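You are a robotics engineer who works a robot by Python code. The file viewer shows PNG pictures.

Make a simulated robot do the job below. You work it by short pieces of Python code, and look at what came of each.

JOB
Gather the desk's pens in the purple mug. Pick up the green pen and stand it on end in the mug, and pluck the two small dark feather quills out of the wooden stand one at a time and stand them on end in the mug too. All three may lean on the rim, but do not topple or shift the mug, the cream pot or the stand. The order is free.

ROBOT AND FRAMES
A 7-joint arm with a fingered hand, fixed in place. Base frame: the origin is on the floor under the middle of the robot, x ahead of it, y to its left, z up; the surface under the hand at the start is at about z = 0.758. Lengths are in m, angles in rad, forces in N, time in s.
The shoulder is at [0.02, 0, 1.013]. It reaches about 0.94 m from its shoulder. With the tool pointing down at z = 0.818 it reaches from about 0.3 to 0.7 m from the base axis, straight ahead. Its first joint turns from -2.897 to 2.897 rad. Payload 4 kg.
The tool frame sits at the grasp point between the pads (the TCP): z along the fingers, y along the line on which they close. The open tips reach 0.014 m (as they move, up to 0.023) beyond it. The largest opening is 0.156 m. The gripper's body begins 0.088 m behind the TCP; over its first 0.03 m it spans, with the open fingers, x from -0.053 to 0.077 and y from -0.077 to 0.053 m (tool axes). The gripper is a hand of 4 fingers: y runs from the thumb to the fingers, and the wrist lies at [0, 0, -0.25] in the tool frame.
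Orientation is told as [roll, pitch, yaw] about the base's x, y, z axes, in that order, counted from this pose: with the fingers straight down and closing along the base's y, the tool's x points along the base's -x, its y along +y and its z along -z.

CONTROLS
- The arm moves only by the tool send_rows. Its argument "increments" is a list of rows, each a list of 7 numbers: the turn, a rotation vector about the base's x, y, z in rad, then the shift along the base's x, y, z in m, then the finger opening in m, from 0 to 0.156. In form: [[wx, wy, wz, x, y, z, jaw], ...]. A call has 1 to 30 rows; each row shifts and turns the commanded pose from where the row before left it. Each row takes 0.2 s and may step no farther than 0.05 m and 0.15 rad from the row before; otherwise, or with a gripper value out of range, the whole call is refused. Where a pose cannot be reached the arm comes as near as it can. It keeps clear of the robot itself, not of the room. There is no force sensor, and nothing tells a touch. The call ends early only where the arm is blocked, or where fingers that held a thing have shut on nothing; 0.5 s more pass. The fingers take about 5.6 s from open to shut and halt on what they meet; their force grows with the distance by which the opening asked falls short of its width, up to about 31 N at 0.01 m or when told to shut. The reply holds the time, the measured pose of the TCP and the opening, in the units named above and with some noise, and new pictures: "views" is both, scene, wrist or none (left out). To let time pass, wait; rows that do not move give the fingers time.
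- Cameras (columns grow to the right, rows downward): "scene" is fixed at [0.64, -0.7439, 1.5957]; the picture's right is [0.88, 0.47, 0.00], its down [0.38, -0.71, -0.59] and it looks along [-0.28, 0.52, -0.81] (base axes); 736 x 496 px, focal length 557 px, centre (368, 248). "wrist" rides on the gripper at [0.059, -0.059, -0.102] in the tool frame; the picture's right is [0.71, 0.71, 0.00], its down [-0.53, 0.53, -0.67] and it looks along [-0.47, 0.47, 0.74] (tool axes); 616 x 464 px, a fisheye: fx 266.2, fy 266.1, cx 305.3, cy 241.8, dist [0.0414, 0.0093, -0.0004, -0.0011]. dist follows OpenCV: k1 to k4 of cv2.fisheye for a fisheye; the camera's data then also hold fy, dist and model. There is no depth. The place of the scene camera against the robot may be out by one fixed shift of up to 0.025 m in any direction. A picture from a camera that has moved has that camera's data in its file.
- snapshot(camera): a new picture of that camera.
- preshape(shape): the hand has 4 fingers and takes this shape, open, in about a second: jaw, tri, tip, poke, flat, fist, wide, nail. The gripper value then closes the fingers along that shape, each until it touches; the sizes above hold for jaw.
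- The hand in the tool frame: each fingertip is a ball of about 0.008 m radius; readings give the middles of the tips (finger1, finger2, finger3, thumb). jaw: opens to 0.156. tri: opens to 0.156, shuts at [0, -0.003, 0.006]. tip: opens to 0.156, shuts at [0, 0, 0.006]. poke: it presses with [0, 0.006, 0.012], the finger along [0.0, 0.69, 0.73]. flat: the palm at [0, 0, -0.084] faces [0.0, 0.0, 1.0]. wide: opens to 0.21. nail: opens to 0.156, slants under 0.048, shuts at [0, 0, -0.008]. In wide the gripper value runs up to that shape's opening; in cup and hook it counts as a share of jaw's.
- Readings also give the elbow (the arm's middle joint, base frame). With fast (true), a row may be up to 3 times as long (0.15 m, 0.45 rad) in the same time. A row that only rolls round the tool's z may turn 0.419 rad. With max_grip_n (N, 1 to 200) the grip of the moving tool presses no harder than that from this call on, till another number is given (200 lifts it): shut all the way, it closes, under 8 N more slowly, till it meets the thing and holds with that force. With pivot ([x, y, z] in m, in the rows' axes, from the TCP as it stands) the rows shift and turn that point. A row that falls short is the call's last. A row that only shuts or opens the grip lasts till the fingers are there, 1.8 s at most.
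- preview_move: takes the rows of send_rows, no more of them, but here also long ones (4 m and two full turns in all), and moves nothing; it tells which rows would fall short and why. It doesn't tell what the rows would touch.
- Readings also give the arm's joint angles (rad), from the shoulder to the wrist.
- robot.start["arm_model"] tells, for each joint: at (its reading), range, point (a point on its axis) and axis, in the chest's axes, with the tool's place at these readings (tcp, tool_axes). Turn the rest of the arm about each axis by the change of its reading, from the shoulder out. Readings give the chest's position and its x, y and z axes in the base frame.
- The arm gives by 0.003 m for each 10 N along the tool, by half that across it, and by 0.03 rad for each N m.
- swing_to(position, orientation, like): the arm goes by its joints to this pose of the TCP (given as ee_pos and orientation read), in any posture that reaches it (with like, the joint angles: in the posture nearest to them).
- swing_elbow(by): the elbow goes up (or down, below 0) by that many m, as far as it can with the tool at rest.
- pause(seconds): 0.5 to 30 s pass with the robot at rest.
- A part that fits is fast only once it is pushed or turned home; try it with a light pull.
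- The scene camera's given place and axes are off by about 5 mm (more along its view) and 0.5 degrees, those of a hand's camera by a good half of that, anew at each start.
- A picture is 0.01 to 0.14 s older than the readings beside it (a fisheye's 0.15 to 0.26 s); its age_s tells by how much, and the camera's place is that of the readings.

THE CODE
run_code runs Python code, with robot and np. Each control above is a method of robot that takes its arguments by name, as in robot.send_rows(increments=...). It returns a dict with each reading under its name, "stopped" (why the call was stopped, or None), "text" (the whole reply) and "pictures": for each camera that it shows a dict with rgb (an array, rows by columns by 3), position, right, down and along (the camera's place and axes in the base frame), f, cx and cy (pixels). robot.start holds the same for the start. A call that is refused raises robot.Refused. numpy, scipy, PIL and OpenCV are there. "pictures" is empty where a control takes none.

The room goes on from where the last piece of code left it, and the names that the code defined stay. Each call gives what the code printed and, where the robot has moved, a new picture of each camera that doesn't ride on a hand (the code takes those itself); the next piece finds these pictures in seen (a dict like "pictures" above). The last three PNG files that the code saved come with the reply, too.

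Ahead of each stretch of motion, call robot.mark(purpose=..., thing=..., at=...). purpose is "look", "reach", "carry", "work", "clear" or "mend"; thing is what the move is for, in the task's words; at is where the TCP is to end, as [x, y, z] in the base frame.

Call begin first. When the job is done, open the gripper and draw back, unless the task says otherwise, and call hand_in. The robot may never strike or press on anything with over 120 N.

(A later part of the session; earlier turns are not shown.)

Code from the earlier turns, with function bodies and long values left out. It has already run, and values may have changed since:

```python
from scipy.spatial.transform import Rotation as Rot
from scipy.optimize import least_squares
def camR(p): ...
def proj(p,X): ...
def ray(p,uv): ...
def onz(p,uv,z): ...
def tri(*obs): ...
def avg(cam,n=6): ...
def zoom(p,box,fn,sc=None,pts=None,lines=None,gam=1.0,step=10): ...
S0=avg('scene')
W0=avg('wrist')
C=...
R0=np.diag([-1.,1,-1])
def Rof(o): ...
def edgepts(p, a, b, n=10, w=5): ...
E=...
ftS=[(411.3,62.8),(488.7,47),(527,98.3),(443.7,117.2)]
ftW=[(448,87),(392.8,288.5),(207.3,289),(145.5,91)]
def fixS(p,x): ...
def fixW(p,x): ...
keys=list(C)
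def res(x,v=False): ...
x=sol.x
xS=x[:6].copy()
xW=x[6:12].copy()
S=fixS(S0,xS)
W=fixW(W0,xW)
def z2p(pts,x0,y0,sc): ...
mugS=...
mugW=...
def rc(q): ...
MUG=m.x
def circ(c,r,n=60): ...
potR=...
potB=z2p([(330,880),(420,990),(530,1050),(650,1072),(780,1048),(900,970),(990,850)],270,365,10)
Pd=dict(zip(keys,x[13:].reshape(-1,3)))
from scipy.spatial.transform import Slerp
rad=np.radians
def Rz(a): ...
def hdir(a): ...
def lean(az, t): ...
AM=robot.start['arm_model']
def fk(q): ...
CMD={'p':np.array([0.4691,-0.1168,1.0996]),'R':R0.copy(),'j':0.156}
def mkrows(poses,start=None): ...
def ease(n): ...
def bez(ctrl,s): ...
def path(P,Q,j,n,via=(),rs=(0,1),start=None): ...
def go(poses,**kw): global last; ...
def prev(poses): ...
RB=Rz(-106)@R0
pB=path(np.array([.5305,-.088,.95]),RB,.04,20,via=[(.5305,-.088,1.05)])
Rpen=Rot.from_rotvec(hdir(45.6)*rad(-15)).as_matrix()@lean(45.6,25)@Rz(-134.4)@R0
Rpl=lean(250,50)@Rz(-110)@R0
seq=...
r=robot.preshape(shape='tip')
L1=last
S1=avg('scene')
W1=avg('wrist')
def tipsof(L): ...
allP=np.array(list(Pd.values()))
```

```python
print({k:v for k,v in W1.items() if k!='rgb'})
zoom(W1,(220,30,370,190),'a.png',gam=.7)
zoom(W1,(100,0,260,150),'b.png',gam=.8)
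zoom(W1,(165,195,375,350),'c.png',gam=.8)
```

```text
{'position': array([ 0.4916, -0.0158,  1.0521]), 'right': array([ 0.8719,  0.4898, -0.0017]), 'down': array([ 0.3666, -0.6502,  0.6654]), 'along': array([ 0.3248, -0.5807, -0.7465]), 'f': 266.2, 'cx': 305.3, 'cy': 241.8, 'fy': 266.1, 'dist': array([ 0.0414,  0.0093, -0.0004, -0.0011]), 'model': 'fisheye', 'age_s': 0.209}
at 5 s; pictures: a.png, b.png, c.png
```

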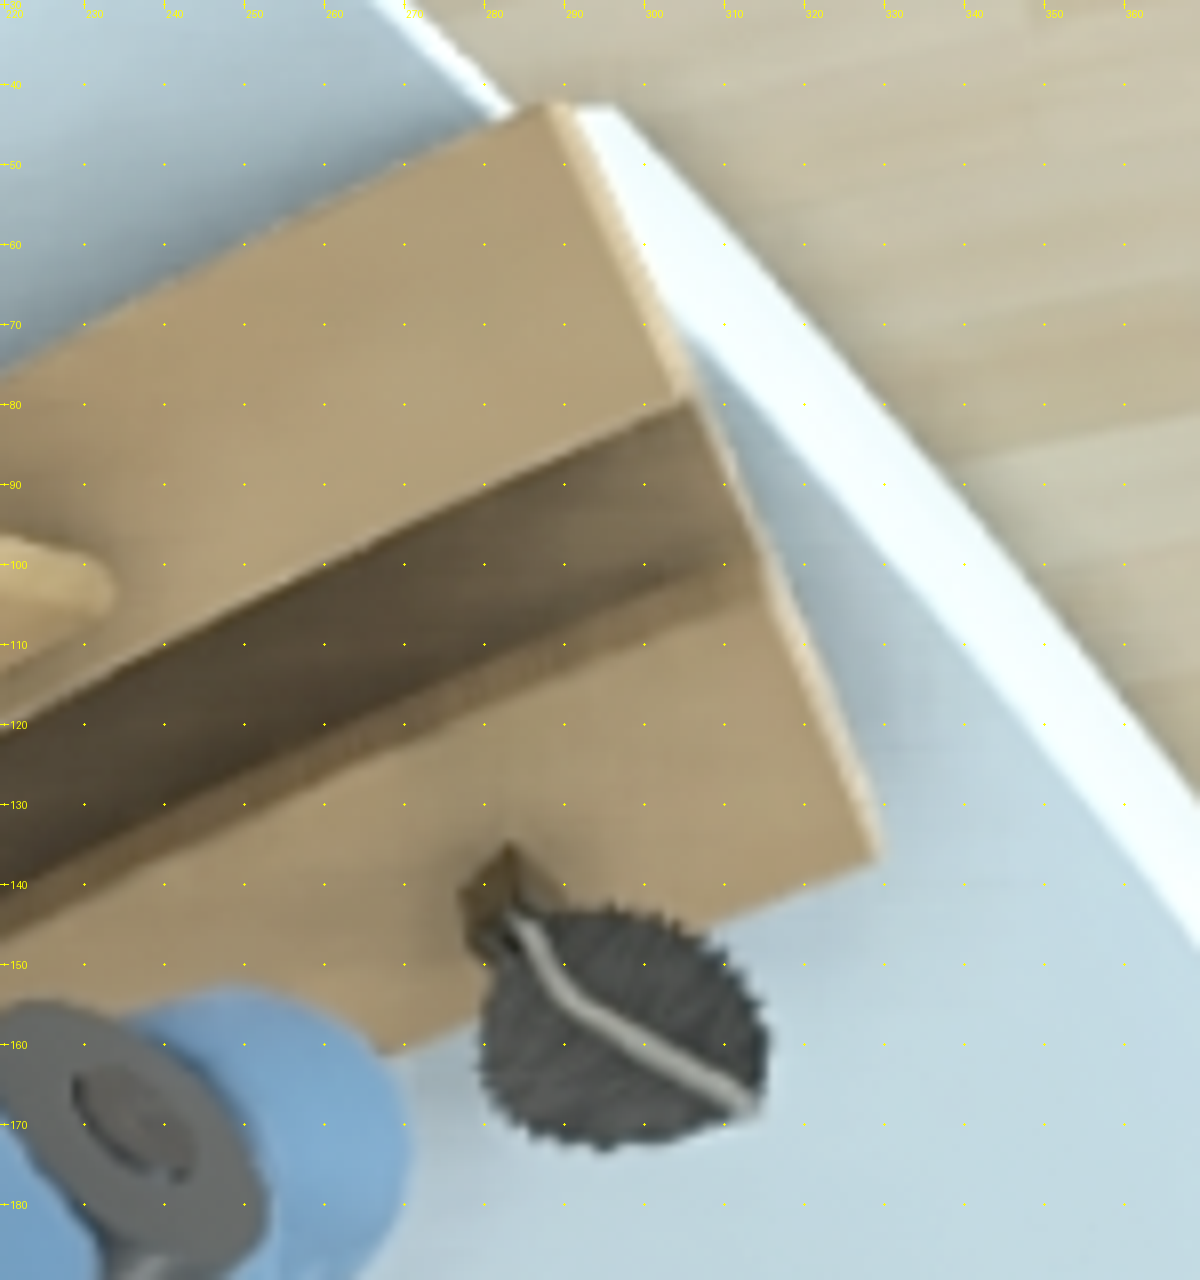

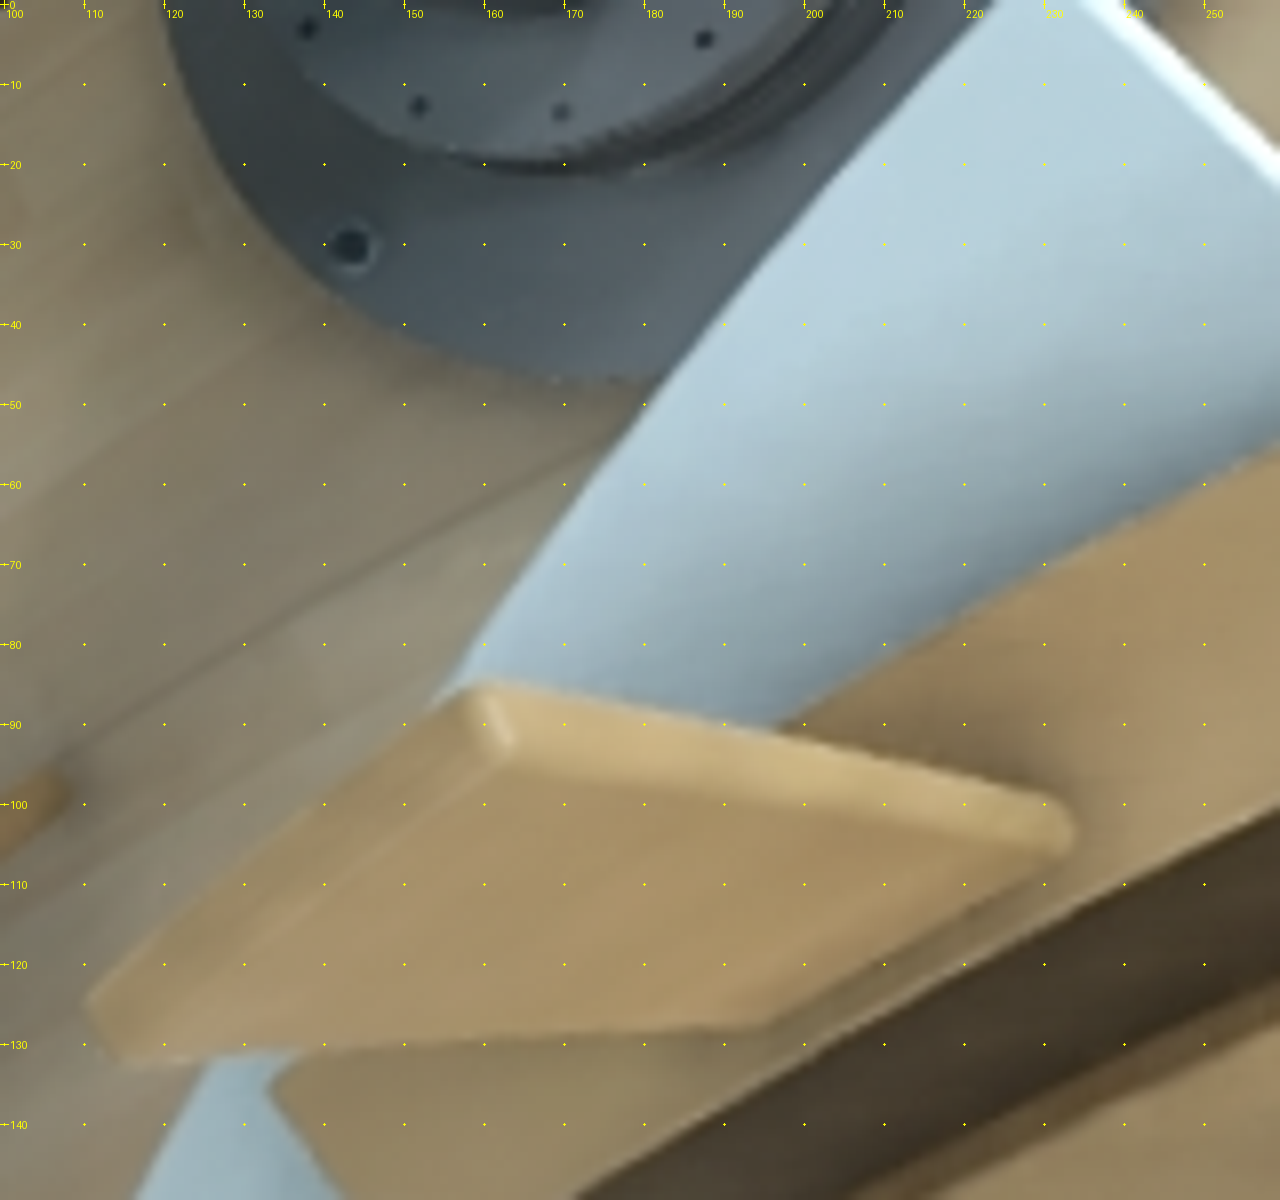

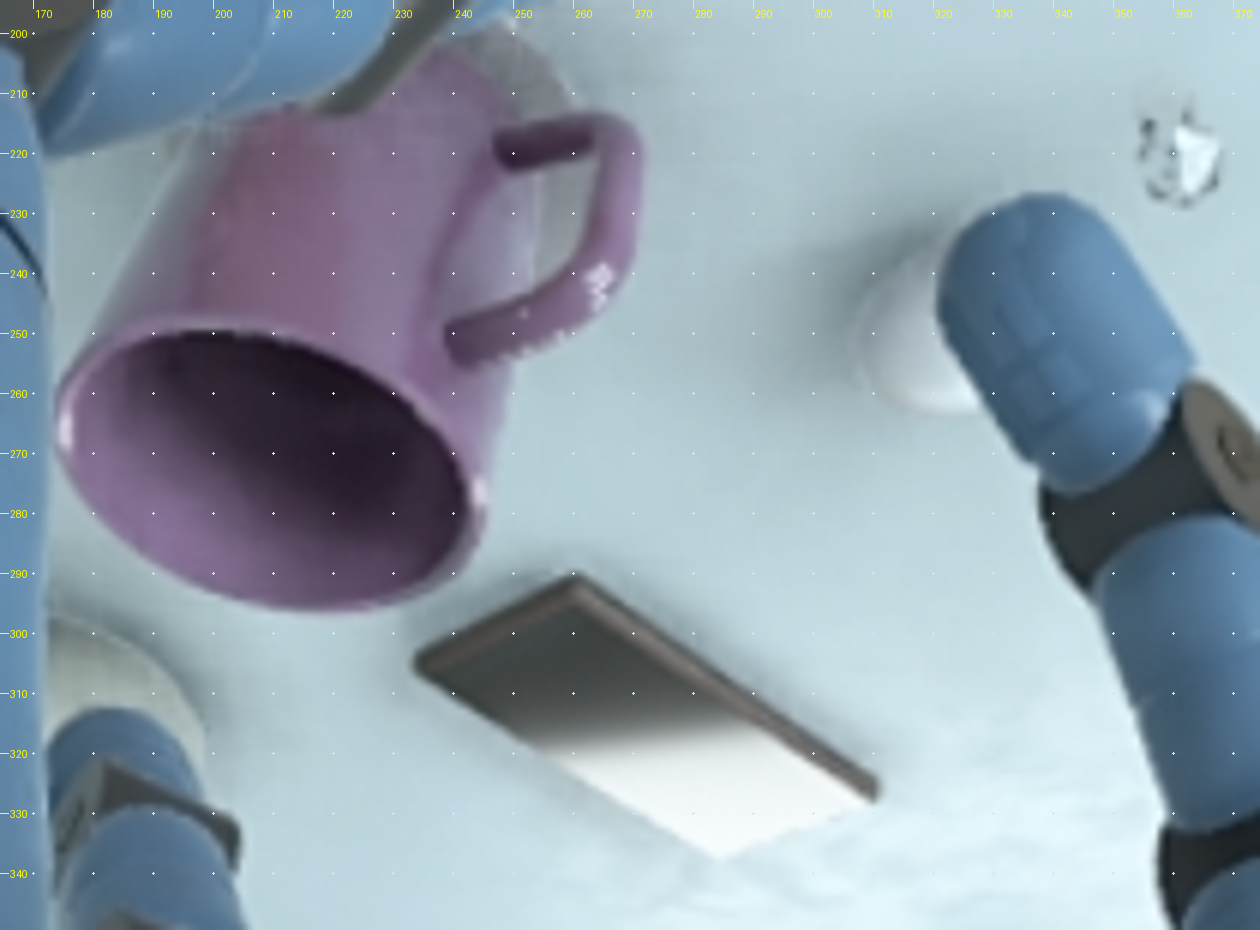

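```python
def toolcam(p,L):
    R=Rof(L['orientation']);return R.T@(p['position']-np.array(L['ee_pos'])),R.T@camR(p)
for p,L in((W0,robot.start),(W1,L1)): print(*toolcam(p,L),fk(L['joint angles'])[0],Rot.from_matrix(fk(L['joint angles'])[1]@R0).as_euler('xyz'),sep='\n')
print([robot.snapshot(camera='wrist')['pictures']['wrist']['position'] for _ in range(3)])
VW={'0':(W0,robot.start),'1':(W1,L1)}
OB={k:{'S':C[k][0],'0':C[k][1]} for k in C if k not in('pL','pR')}
for k,v in {'bRB':(287.2,42.0),'fRB':(314.6,103.8),'fRF':(328.8,137.0),'bLB':(132.8,135),'Btip':(313.5,167.8),'ph1':(259.7,293.8),'ph2':(235.3,306.7),'ph3':(284.5,336.8),'ph4':(309.2,328)}.items(): OB[k]['1']=v
FT=[('S',robot.start,i,ftS[i]) for i in range(4)]+[('0',robot.start,i,ftW[i]) for i in range(4)]
FT+=[('S',L1,1,(511.3,167)),('S',L1,2,(454.5,189.3)),('S',L1,3,(482.3,149.3)),('1',L1,0,(526,57)),('1',L1,1,(336,242)),('1',L1,2,(184,323)),('1',L1,3,(251.5,172))]
def BA(verbose=True,fw=2.5):
    ks=list(OB);vs=list(VW);nv=len(vs)
    def cams(x):
        c={'S':fixS(S0,x[:6])}
        for i,v in enumerate(vs): c[v]=fixS(fixW(VW[v][0],x[6:12]),x[13+6*i:19+6*i])
        return c
    def res(x,vb=False):
        c=cams(x);P=x[13+6*nv:].reshape(-1,3);zt=x[12];r={}
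        for k,X in zip(ks,P): r[k]=np.concatenate([(proj(c[v],X)[0]-uv)/.6 for v,uv in OB[k].items()])
        r['ft']=np.concatenate([(proj(c[v],tipsof(L)[i])[0]-uv)/(1 if v=='S' else fw) for v,L,i,uv in FT])
        for e in 'lr':
            Q=np.array([onz(c['S'],q,zt) for q in E['S_'+e][::3]]+[onz(c['0'],q,zt) for q in E['W_'+e][::3]])[:,:2];Q=Q-Q.mean(0)
            n=np.linalg.svd(Q)[2][1];n=n*np.sign(n[0] if e=='l' else n[1]);r['e'+e]=Q@n/.001
        r['pr']=np.r_[x[:3]/.015,x[3:6]/.009,x[6:9]/.005,x[9:12]/.008,(zt-.758)/.005]
        r['pv']=(x[13:13+6*nv].reshape(-1,6)/[.0007,.0007,.0007,.002,.002,.002]).ravel()
        return r if vb else np.concatenate(list(r.values()))
    x0=np.r_[xS,xW,.757,np.zeros(6*nv)];c=cams(x0)
    x0=np.r_[x0,np.array([tri(*[(c[v],uv) for v,uv in OB[k].items()])[0] for k in ks]).ravel()]
    s=least_squares(res,x0,loss='soft_l1',f_scale=2);x=s.x;P=dict(zip(ks,x[13+6*nv:].reshape(-1,3)))
    print(x[:13],s.cost)
    if verbose:
        for k,v in res(x,True).items():print(k,P.get(k,''),v.round(1))
    return x,cams(x),P
x1,cam,P1=BA()
```

```text
[ 0.0568 -0.0601 -0.1019]
[[ 0.7095 -0.525  -0.4702]
 [ 0.7048  0.5287  0.4731]
 [ 0.0002 -0.667   0.7451]]
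[ 0.4692 -0.1171  1.0995]
[-0.0003  0.0002  0.0001]
[ 0.0594 -0.0581 -0.1029]
[[ 0.7076 -0.5274 -0.4703]
 [ 0.7066  0.5277  0.4714]
 [-0.0004 -0.6659  0.746 ]]
[ 0.531  -0.0884  0.9501]
[-0.0037  0.0002 -1.8442]
[array([ 0.4916, -0.0158,  1.0521]), array([ 0.4916, -0.0158,  1.0521]), array([ 0.4916, -0.0158,  1.0521])]
[ 0.0001 -0.0095 -0.0052 -0.0116 -0.0037 -0.0121  0.0039  0.0039  0.0091
 -0.0044  0.0015  0.0048  0.756 ] 21.43838742414983
Atip [ 0.4615 -0.1726  0.9074] [ 1.5 -0.1  0.2 -0.8]
Asock [ 0.4435 -0.2127  0.819 ] [-0.1 -0.  -0.   0.1]
Btip [ 0.5354 -0.0776  0.9122] [ 1.9 -0.6 -0.7 -0.4 -0.4 -0.3]
Bsock [ 0.5264 -0.1108  0.8192] [-0.8  0.2 -0.1  0.6]
fRF [ 0.5636 -0.089   0.7939] [-0.3 -0.2 -0.3 -0.1  0.2 -0.1]
fRB [ 0.5346 -0.0669  0.7942] [-0.3 -0.4 -0.6 -0.4  0.2 -0.2]
bRB [ 0.4856 -0.0292  0.7938] [-0.1  0.4 -0.4  0.7 -0.3 -0.2]
bLB [ 0.3721 -0.1785  0.7913] [-0.   0.3  0.3  0.2 -0.1  0.2]
bLF [ 0.4019 -0.2007  0.794 ] [ 0.4  0.1  0.1 -0.3]
fLF [ 0.4502 -0.2372  0.7943] [ 0.4  0.   0.1 -0.3]
ph1 [ 0.6129 -0.3874  0.7691] [ 0.   0.2  0.8 -0.1  0.1  0.7]
ph2 [ 0.5872 -0.4504  0.7693] [-0.2  0.2  0.5  0.6 -0.4  0.5]
ph3 [ 0.7204 -0.5079  0.7687] [-0.1 -0.1 -0.4 -0.2  0.5 -0.3]
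ph4 [ 0.7476 -0.4439  0.7704] [-0.6 -0.1 -0.4 -0.2  1.5 -0. ]
egg [ 0.6536 -0.2356  0.771 ] [ 0.  -0.   0.  -0.1]
bowl [0.8086 1.0085 0.0412] [-0.1  0.2  0.1  0.4]
ft  [-0.2 -0.5 -0.2 -0.6 -0.6 -0.2 -0.4  0.1  1.9  1.2  0.6 -0.1  0.8 -0.3
  0.3  0.7 -0.3 -0.1  0.1  1.1  0.2  0.8 -1.2  0.8 -0.6 -0.3 -0.1 -0.5
 -0.   0.9]
el  [ 0.1  0.  -0.2  0.1 -0.3 -0.1  0.4 -0. ]
er  [ 0.1  0.  -0.3 -0.1  0.4 -0.   0.1 -0.4  0.2]
pr  [ 0.  -0.6 -0.3 -1.3 -0.4 -1.3  0.8  0.8  1.8 -0.5  0.2  0.6 -0.4]
pv  [-0.7  0.7  0.2  0.2  0.4 -1.2 -0.7 -0.6 -0.2 -0.4  0.1  1.1]
at 5 s; pictures: none, as the robot has not moved
```

```python
MP=np.array([.059,-.059,-.102]);MR=np.array([[.7071,-.527,-.4714],[.7071,.527,.4714],[0,-.6667,.7453]]);u_,_,v_=np.linalg.svd(MR);MR=u_@v_
def fuse(p,L):
    R1=Rof(L['orientation']);pf,R2,_=fk(L['joint angles']);R3=camR(p)@MR.T
    R=Rot.from_matrix([R1,R2,R3]).mean([1,2,1]).as_matrix()
    P=(np.array(L['ee_pos'])+2*pf+(p['position']-R@MP))/4
    q=dict(p);q['position']=P+R@MP;q['right'],q['down'],q['along']=(R@MR).T
    L2=dict(L);L2['ee_pos']=P;L2['orientation']=Rot.from_matrix(R@R0).as_euler('xyz');L2['R']=R
    return q,L2
VW={'0':fuse(W0,robot.start),'1':fuse(W1,L1)}
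FT=[(v,VW['0'][1] if L is robot.start else VW['1'][1],i,uv) for v,L,i,uv in FT]
x1,cam,P1=BA(fw=2)
print(VW['1'][1]['ee_pos'],CMD['p'])
t=P1['Btip']-P1['Bsock'];t/=np.linalg.norm(t);mid=(P1['Btip']+P1['Bsock'])/2
for az in range(40,130,10):
    n=hdir(az+90);w=np.cross(n,t);w/=np.linalg.norm(w);o=[]
    for v in 'S01':
        d=mid-cam[v]['position'];nv=np.cross(t,d);nv/=np.linalg.norm(nv);o.append(w@nv)
    print(az,np.round(o,2))
for v in 'S01':print(v,np.linalg.norm(mid-cam[v]['position'])/cam[v]['f'])
zoom(W1,(270,128,325,180),'a.png',gam=.5,step=5)
zoom(W0,(265,110,300,180),'b.png',gam=.5,step=5)
```

```text
[ 0.0017 -0.0085 -0.0066 -0.0112 -0.0019 -0.0114  0.0035  0.0046  0.0093
 -0.0049  0.0018  0.0039  0.7566] 18.157910112912234
Atip [ 0.4616 -0.1725  0.9077] [ 1.4 -0.1  0.2 -0.8]
Asock [ 0.4435 -0.2126  0.8197] [-0.2 -0.  -0.   0.1]
Btip [ 0.5352 -0.0779  0.9129] [ 1.7 -0.8 -0.8 -0.6 -0.3 -0.3]
Bsock [ 0.5263 -0.1109  0.8199] [-0.7  0.2 -0.1  0.6]
fRF [ 0.5634 -0.0892  0.7948] [-0.3 -0.2 -0.3 -0.2  0.3 -0.1]
fRB [ 0.5344 -0.0673  0.7952] [-0.3 -0.5 -0.6 -0.5  0.3 -0.2]
bRB [ 0.4855 -0.0297  0.7949] [-0.1  0.3 -0.5  0.6 -0.3 -0.2]
bLB [ 0.3723 -0.1786  0.7923] [-0.   0.3  0.1  0.3 -0.2  0.1]
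bLF [ 0.402  -0.2007  0.7948] [ 0.3  0.   0.1 -0.2]
fLF [ 0.4503 -0.2372  0.7952] [ 0.3  0.   0.1 -0.3]
ph1 [ 0.6128 -0.3872  0.7701] [-0.1  0.2  0.8  0.   0.   0.7]
ph2 [ 0.5871 -0.4501  0.7704] [-0.3  0.3  0.6  0.8 -0.5  0.5]
ph3 [ 0.72   -0.5074  0.7699] [-0.2 -0.1 -0.3 -0.1  0.4 -0.2]
ph4 [ 0.7471 -0.4435  0.7715] [-0.6 -0.  -0.3 -0.2  1.3  0. ]
egg [ 0.6533 -0.2356  0.772 ] [ 0.1 -0.   0.  -0.1]
bowl [0.8045 0.9945 0.0538] [-0.2  0.2  0.1  0.5]
ft  [-0.3 -0.3 -0.2 -0.4 -0.3 -0.  -0.3  0.3  1.2  1.1  0.2 -0.4  0.5 -0.6
 -0.5  1.  -0.1 -0.4  0.1  0.9  0.3  0.5 -0.4  0.8 -0.2 -0.5  0.  -0.7
  0.4  0.9]
el  [ 0.2  0.  -0.3 -0.1 -0.3 -0.1  0.5  0.1]
er  [ 0.2  0.  -0.3 -0.2  0.5  0.   0.1 -0.4  0.1]
pr  [ 0.1 -0.6 -0.4 -1.2 -0.2 -1.3  0.7  0.9  1.9 -0.6  0.2  0.5 -0.3]
pv  [ 0.2  0.  -0.  -0.1  0.1 -1.1  0.2  0.1 -0.  -0.2 -0.2  1. ]
[ 0.5313 -0.0885  0.9498] [ 0.5305 -0.088   0.95  ]
40 [-0.79 -0.16  0.77]
50 [-0.67  0.01  0.87]
60 [-0.54  0.17  0.94]
70 [-0.4   0.33  0.98]
80 [-0.24  0.48  1.  ]
90 [-0.08  0.62  0.99]
100 [0.09 0.74 0.95]
110 [0.25 0.84 0.89]
120 [0.41 0.92 0.8 ]
S 0.001767065881802524
0 0.0013455920675682703
1 0.0007438139143724019
at 5 s; pictures: a.png, b.png
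```

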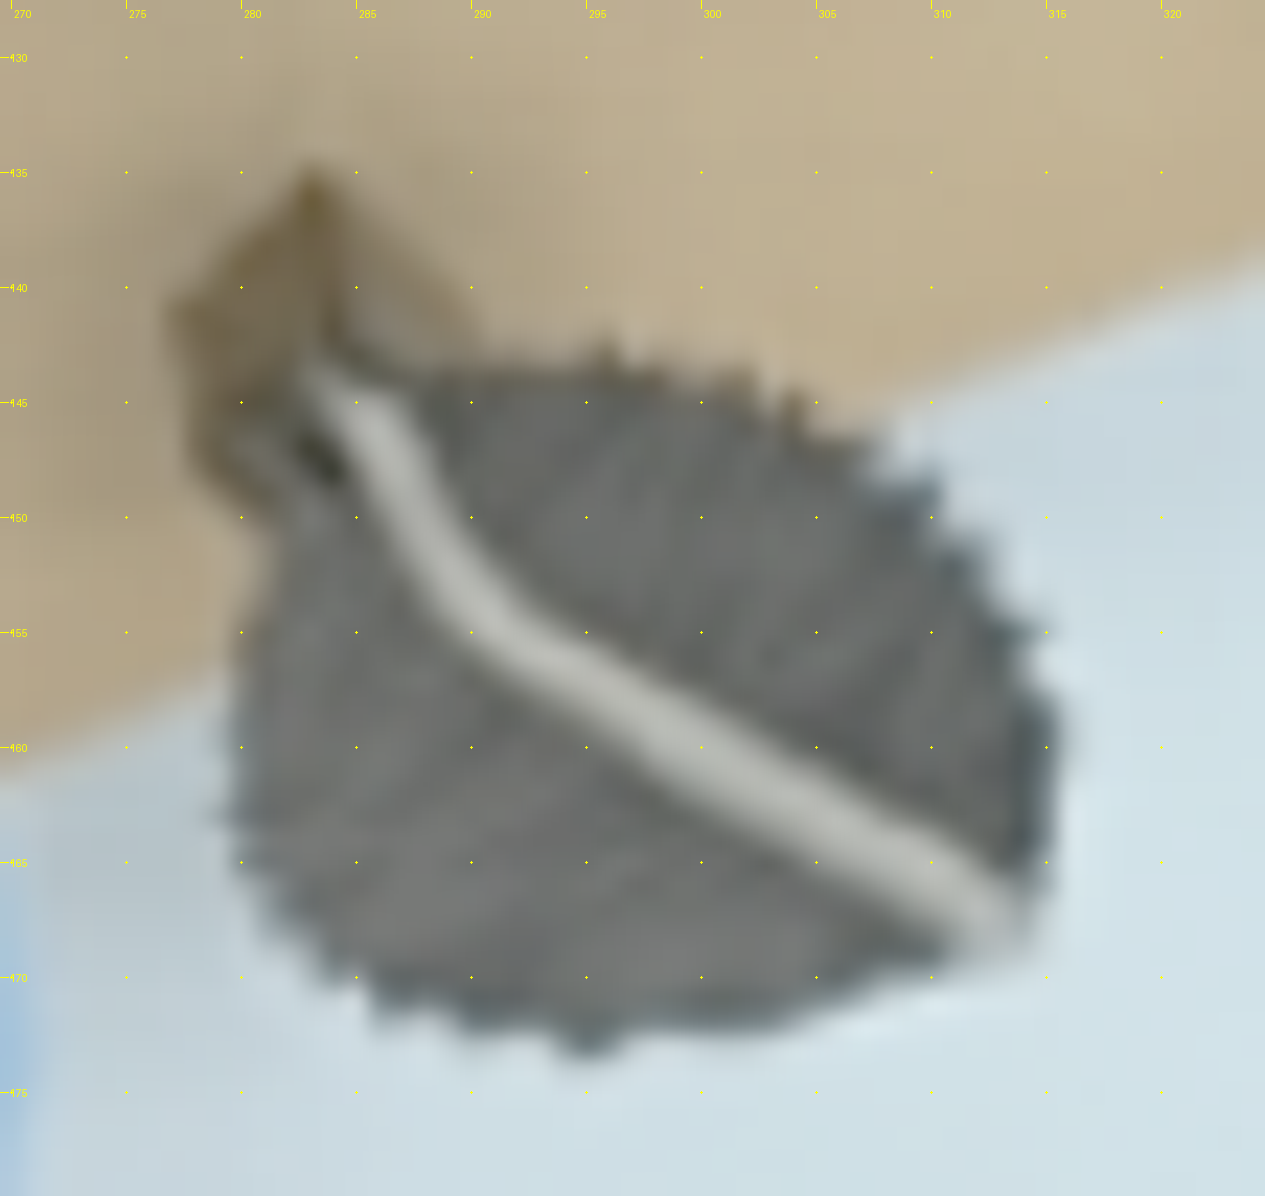

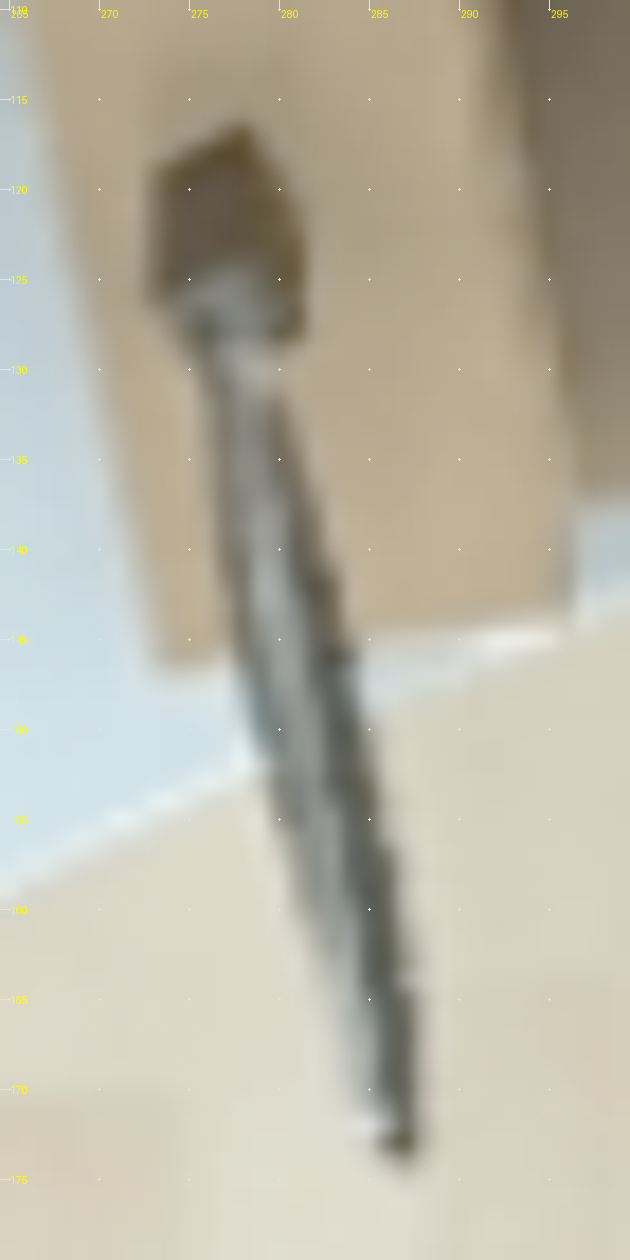

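```python
xS=x1[:6].copy();xW=x1[6:12].copy();S=cam['S']
def onplane(p,uv,P,n):
    o,d=ray(p,uv);return o+d*((P-o)@n)/(d@n)
Lf=VW['1'][1];Rt=Lf['R'];Pt=Lf['ee_pos']
for nm,uv in{'th_d':(235.5,170),'f2_d':(371,270),'f2_m':(395,332),'th_m':(158,172),'f1_d':(516,71),'f1_m':(512,147)}.items():
    n=Rt[:,1] if nm[:2]=='f1' else Rt[:,0];sg=-1 if nm[:2]=='f1' else 1
    print(nm,Rt.T@(onplane(cam['1'],uv,Pt+sg*n*.01,n)-Pt))
for a,b in(((283,135.3),(284,142.6)),((277,141),(278,147.5))):
    d=onz(cam['1'],b,.8195)-onz(cam['1'],a,.795);print('sock',d/np.linalg.norm(d))
d=onz(cam['0'],(272.8,126.3),.8205)-onz(cam['0'],(273,119.2),.795);print('sock0',d/np.linalg.norm(d))
def curve3(ca,pa,cb,pb):
    out=[];pb=np.array(pb,float);s=np.linspace(0,len(pb)-1,200);B=np.c_[np.interp(s,range(len(pb)),pb[:,0]),np.interp(s,range(len(pb)),pb[:,1])]
    for u in pa:
        r=[tri((ca,u),(cb,b)) for b in B];i=np.argmin([sum(k[1]) for k in r]);out.append(r[i][0]);print(u,r[i])
    return np.array(out)
shB=curve3(cam['1'],[(286.5,147),(288.5,151.5),(291.5,155),(296,157.8),(300,160.2),(304,162.5),(308,164.8),(312,167.3)],cam['0'],[(277.3,124),(278,131),(279.3,141),(281,150),(283,160),(285,168),(286.5,175)])
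print(np.linalg.norm(shB-P1['Btip'],axis=1))
zoom(S,(460,160,510,232),'b.png',gam=.6,step=5,pts=proj(S,shB))
mugW1=z2p([(55,415),(85,355),(150,322),(220,316),(330,338),(420,395),(475,465),(487,520),(460,575),(400,603),(320,612),(220,592),(120,535),(70,470)],165,195,6)
def rc(q): return np.concatenate([[np.linalg.norm(onz(c,u,q[2])[:2]-q[:2])-q[3] for u in U] for c,U in((S,mugS),(cam['0'],mugW),(cam['1'],mugW1))])
m=least_squares(rc,MUG);print(m.x,np.abs(m.fun).max());MUG=m.x
fl=z2p([(660,275),(560,340),(490,430),(470,530),(500,650),(590,740),(710,780)],145,0,11)
m=least_squares(lambda q:[np.linalg.norm(onz(cam['0'],u,q[0])[:2]-MUG[:2])-q[1] for u in fl]+[np.linalg.norm(onz(S,u,q[0])[:2]-MUG[:2])-q[1] for u in[(432,275.7),(440,277.5)]],[.77,.035]);print('floor',m.x,m.fun)
```

```text
th_d [ 0.01   -0.0378 -0.0176]
f2_d [ 0.01    0.0412 -0.0129]
f2_m [ 0.01    0.0515 -0.0437]
th_m [ 0.01   -0.0565 -0.0424]
f1_d [ 0.0955 -0.01   -0.0309]
f1_m [ 0.0744 -0.01   -0.0542]
sock [0.0639 0.1073 0.9922]
sock [0.059  0.1604 0.9853]
sock0 [0.0369 0.1525 0.9876]
(286.5, 147) (array([ 0.5281, -0.1077,  0.8249]), [0.0, 0.0])
(288.5, 151.5) (array([ 0.5289, -0.1032,  0.8438]), [0.0, 0.0])
(291.5, 155) (array([ 0.53  , -0.0989,  0.8586]), [0.0, 0.0])
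(296, 157.8) (array([ 0.5315, -0.0938,  0.8722]), [0.0, 0.0])
(300, 160.2) (array([ 0.5327, -0.0895,  0.8833]), [0.0, 0.0])
(304, 162.5) (array([ 0.5336, -0.0857,  0.893 ]), [0.0, 0.0])
(308, 164.8) (array([ 0.5343, -0.082 ,  0.9025]), [0.0, 0.0])
(312, 167.3) (array([ 0.535 , -0.0788,  0.911 ]), [0.0, 0.0])
[0.0932 0.0739 0.0585 0.0438 0.0319 0.0214 0.0112 0.0021]
[ 0.5119 -0.2654  0.8602  0.0421] 0.0013737540098451226
floor [0.768  0.0368] [-0.0002 -0.0005  0.0009  0.0012  0.001  -0.0004 -0.0007 -0.0006 -0.0006]
at 5 s; pictures: b.png
```

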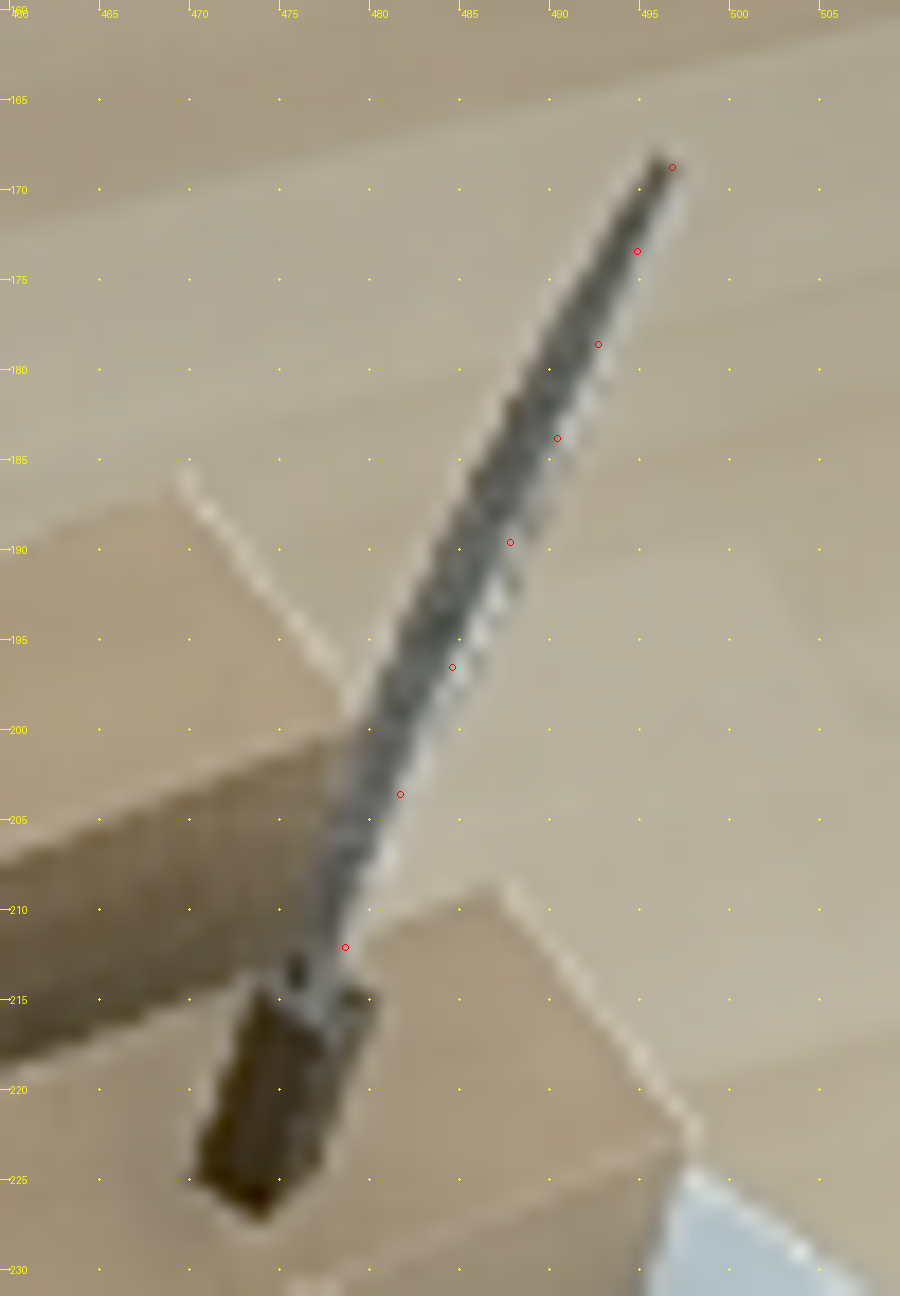

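```python
robot.mark(purpose='reach',thing='first feather quill',at=[.5324,-.0873,.894])
go(path(np.array([.5324,-.0873,.894]),RB,.018,7))
def look(n,L=None,k=2):
    global Sn
    Sn=fixS(avg('scene',k),xS);VW[n]=fuse(avg('wrist',k),L or last);cam[n]=fixW(VW[n][0],xW);cam['S'+n]=Sn
    print('fused',VW[n][1]['ee_pos'],VW[n][1]['ee_pos']-CMD['p']);return cam[n],VW[n][1]
w,L=look('2')
zoom(w,(200,80,420,300),'a.png',pts=proj(w,np.r_[shB,tipsof(L)]),gam=.7,step=20)
zoom(Sn,(450,140,540,235),'b.png',pts=proj(Sn,tipsof(L)),gam=.7)
```

```text
clock: 7.2
ee_pos: [0.5315, -0.0874, 0.8934]
orientation: [-0.002, -0.001, -1.846]
finger_gap: 0.0181
shape: tip
fingertips: [[0.1143, 0.0003, -0.0121], [0.0003, 0.0169, 0.006], [-0.1141, 0.0005, -0.0124], [0.0001, -0.0172, 0.0065]]
joint angles: [-0.712, 1.192, -1.573, 1.588, -1.951, -1.569, 2.541]
elbow: [0.2737, 0.1684, 1.1361]
joints allow a turn about the tool's z of: [0.524, -5.934]
chest position: [-0.0003, 0.0005, 1.0134]
chest axes: [[1.0, 0.0, 0.0], [0.0, 1.0, 0.0], [0.0, 0.0, 1.0]]
stopped None err [-0.0009 -0.0001 -0.0006] [-0.0004  0.0022  0.004 ]
fused [ 0.5325 -0.088   0.8947] [ 0.0001 -0.0007  0.0007]
at 7 s; pictures: scene, a.png, b.png
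```

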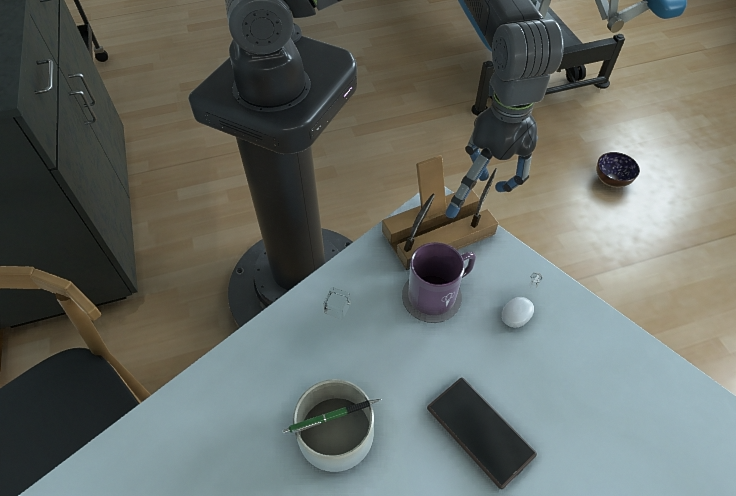

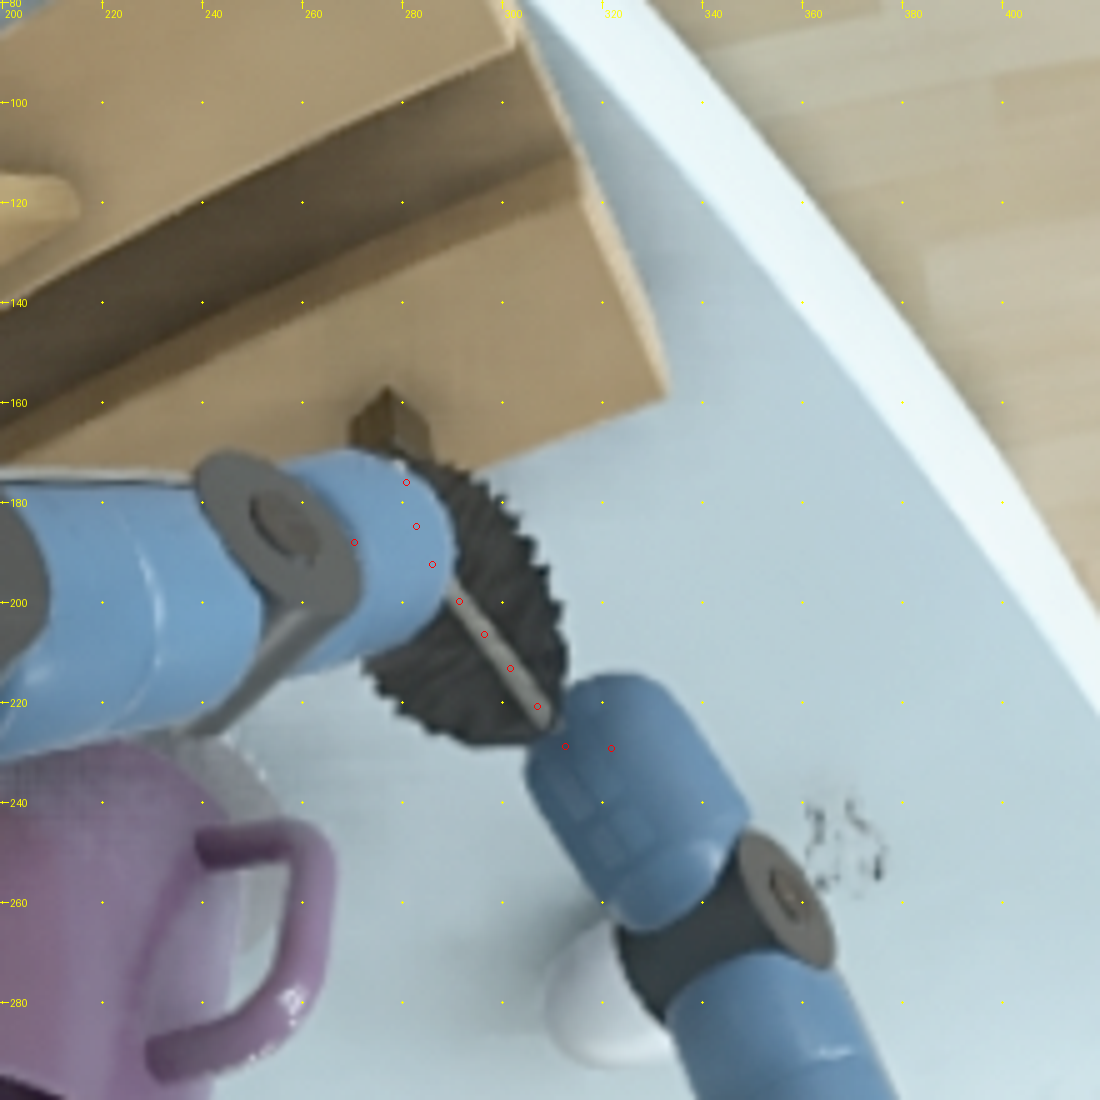

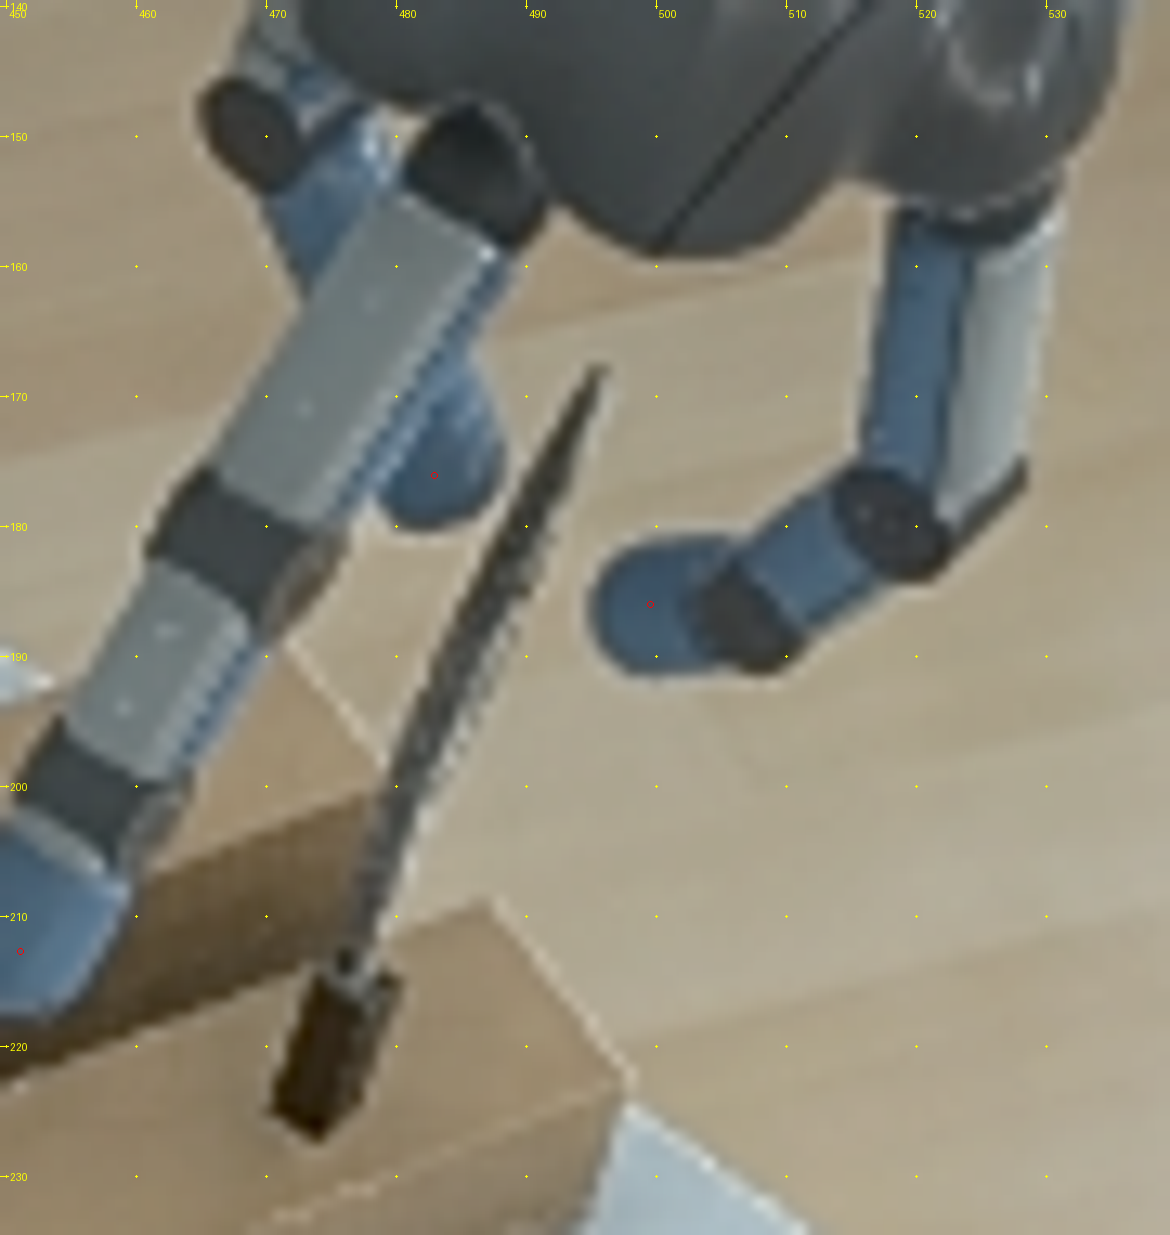

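```python
go([(CMD['p'],CMD['R'],0.0)],max_grip_n=6)
w,L=look('3')
zoom(w,(200,80,420,300),'a.png',pts=proj(w,np.r_[shB,tipsof(L)]),gam=.7,step=20)
zoom(Sn,(450,140,540,235),'b.png',pts=proj(Sn,tipsof(L)),gam=.7)
```

```text
clock: 8.9
ee_pos: [0.5316, -0.0872, 0.8933]
orientation: [-0.002, -0.001, -1.846]
finger_gap: 0.0
shape: tip
fingertips: [[0.1037, 0.0008, -0.003], [-0.0002, 0.0077, 0.0066], [-0.1033, 0.0, -0.003], [0.0005, -0.0072, 0.0062]]
joint angles: [-0.712, 1.192, -1.573, 1.59, -1.95, -1.569, 2.541]
elbow: [0.2722, 0.1715, 1.1336]
joints allow a turn about the tool's z of: [0.524, -5.934]
chest position: [-0.0003, 0.0005, 1.0134]
chest axes: [[1.0, 0.0, 0.0], [0.0, 1.0, 0.0], [0.0, 0.0, 1.0]]
stopped None err [-0.0008  0.0001 -0.0007] [-0.0004  0.0022  0.004 ]
fused [ 0.5323 -0.088   0.8945] [-0.0001 -0.0007  0.0005]
at 9 s; pictures: scene, a.png, b.png
```

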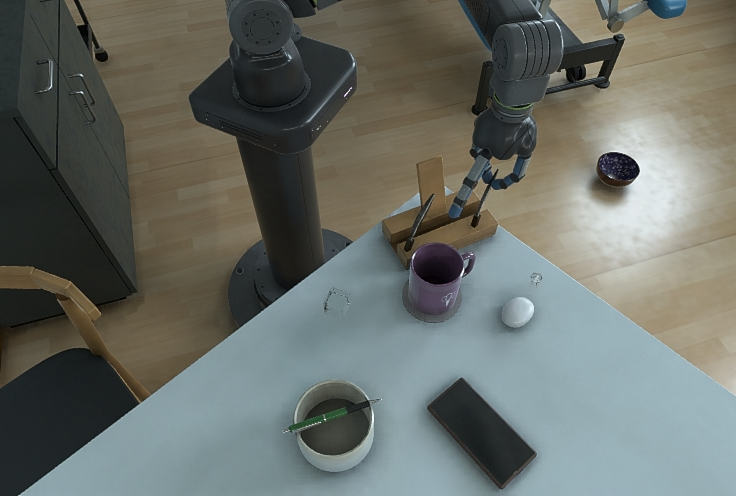

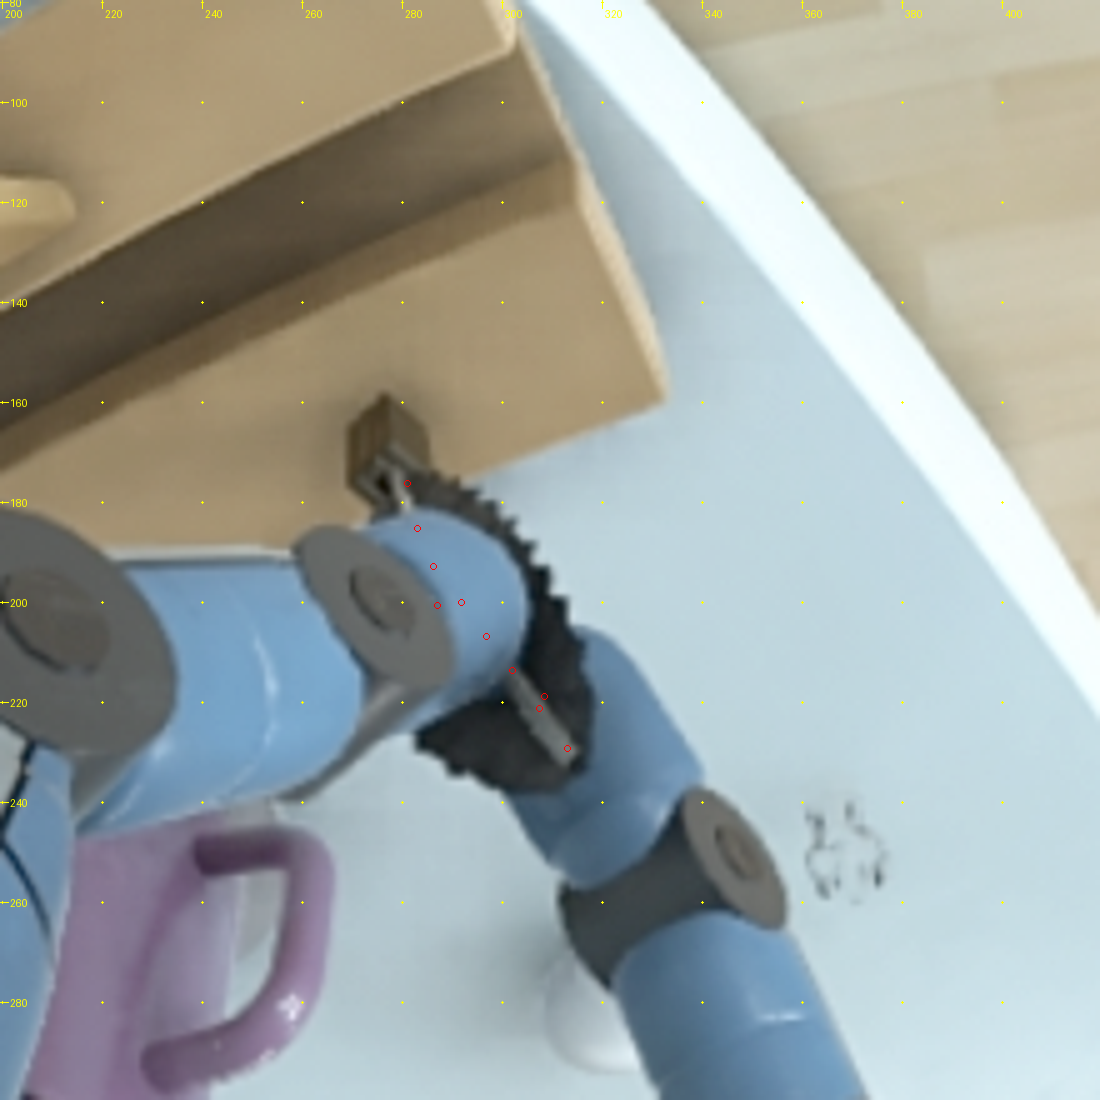

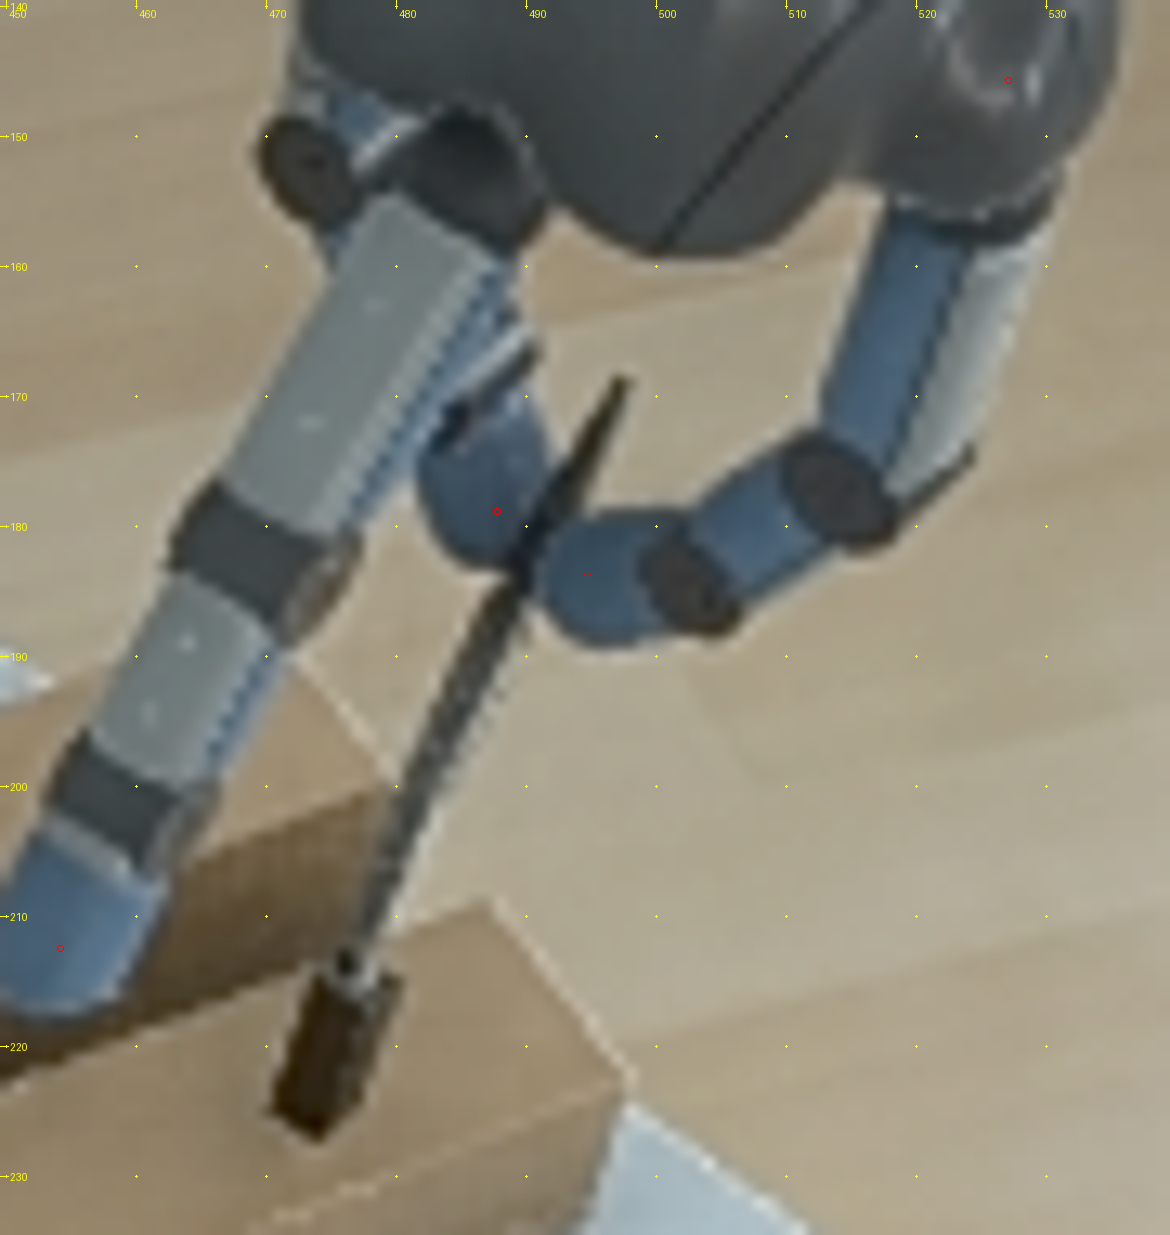

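```python
ax=np.array([.045,.15,.988]);ax/=np.linalg.norm(ax)
T=CMD['p']+.045*ax
robot.mark(purpose='work',thing='first feather quill',at=T.tolist())
go(path(T,RB,0.0,9))
w,L=look('4')
zoom(w,(200,80,420,300),'a.png',gam=.7,step=20)
zoom(Sn,(450,125,540,235),'b.png',pts=proj(Sn,tipsof(L)),gam=.7)
```

```text
clock: 11.2
ee_pos: [0.5339, -0.0801, 0.9381]
orientation: [-0.002, -0.001, -1.846]
finger_gap: 0.0
shape: tip
fingertips: [[0.0887, 0.0006, 0.0045], [0.0, 0.008, 0.0075], [-0.0894, -0.0004, 0.0052], [0.0005, -0.0072, 0.0062]]
joint angles: [-0.716, 1.154, -1.632, 1.529, -1.986, -1.648, 2.574]
elbow: [0.2674, 0.1671, 1.1463]
joints allow a turn about the tool's z of: [0.349, -5.934]
chest position: [-0.0003, 0.0005, 1.0134]
chest axes: [[1.0, 0.0, 0.0], [0.0, 1.0, 0.0], [0.0, 0.0, 1.0]]
stopped None err [-0.0005  0.0005 -0.0003] [-0.0004  0.0022  0.004 ]
fused [ 0.5345 -0.0803  0.9383] [ 0.0001  0.0002 -0.0002]
at 11 s; pictures: scene, a.png, b.png
```

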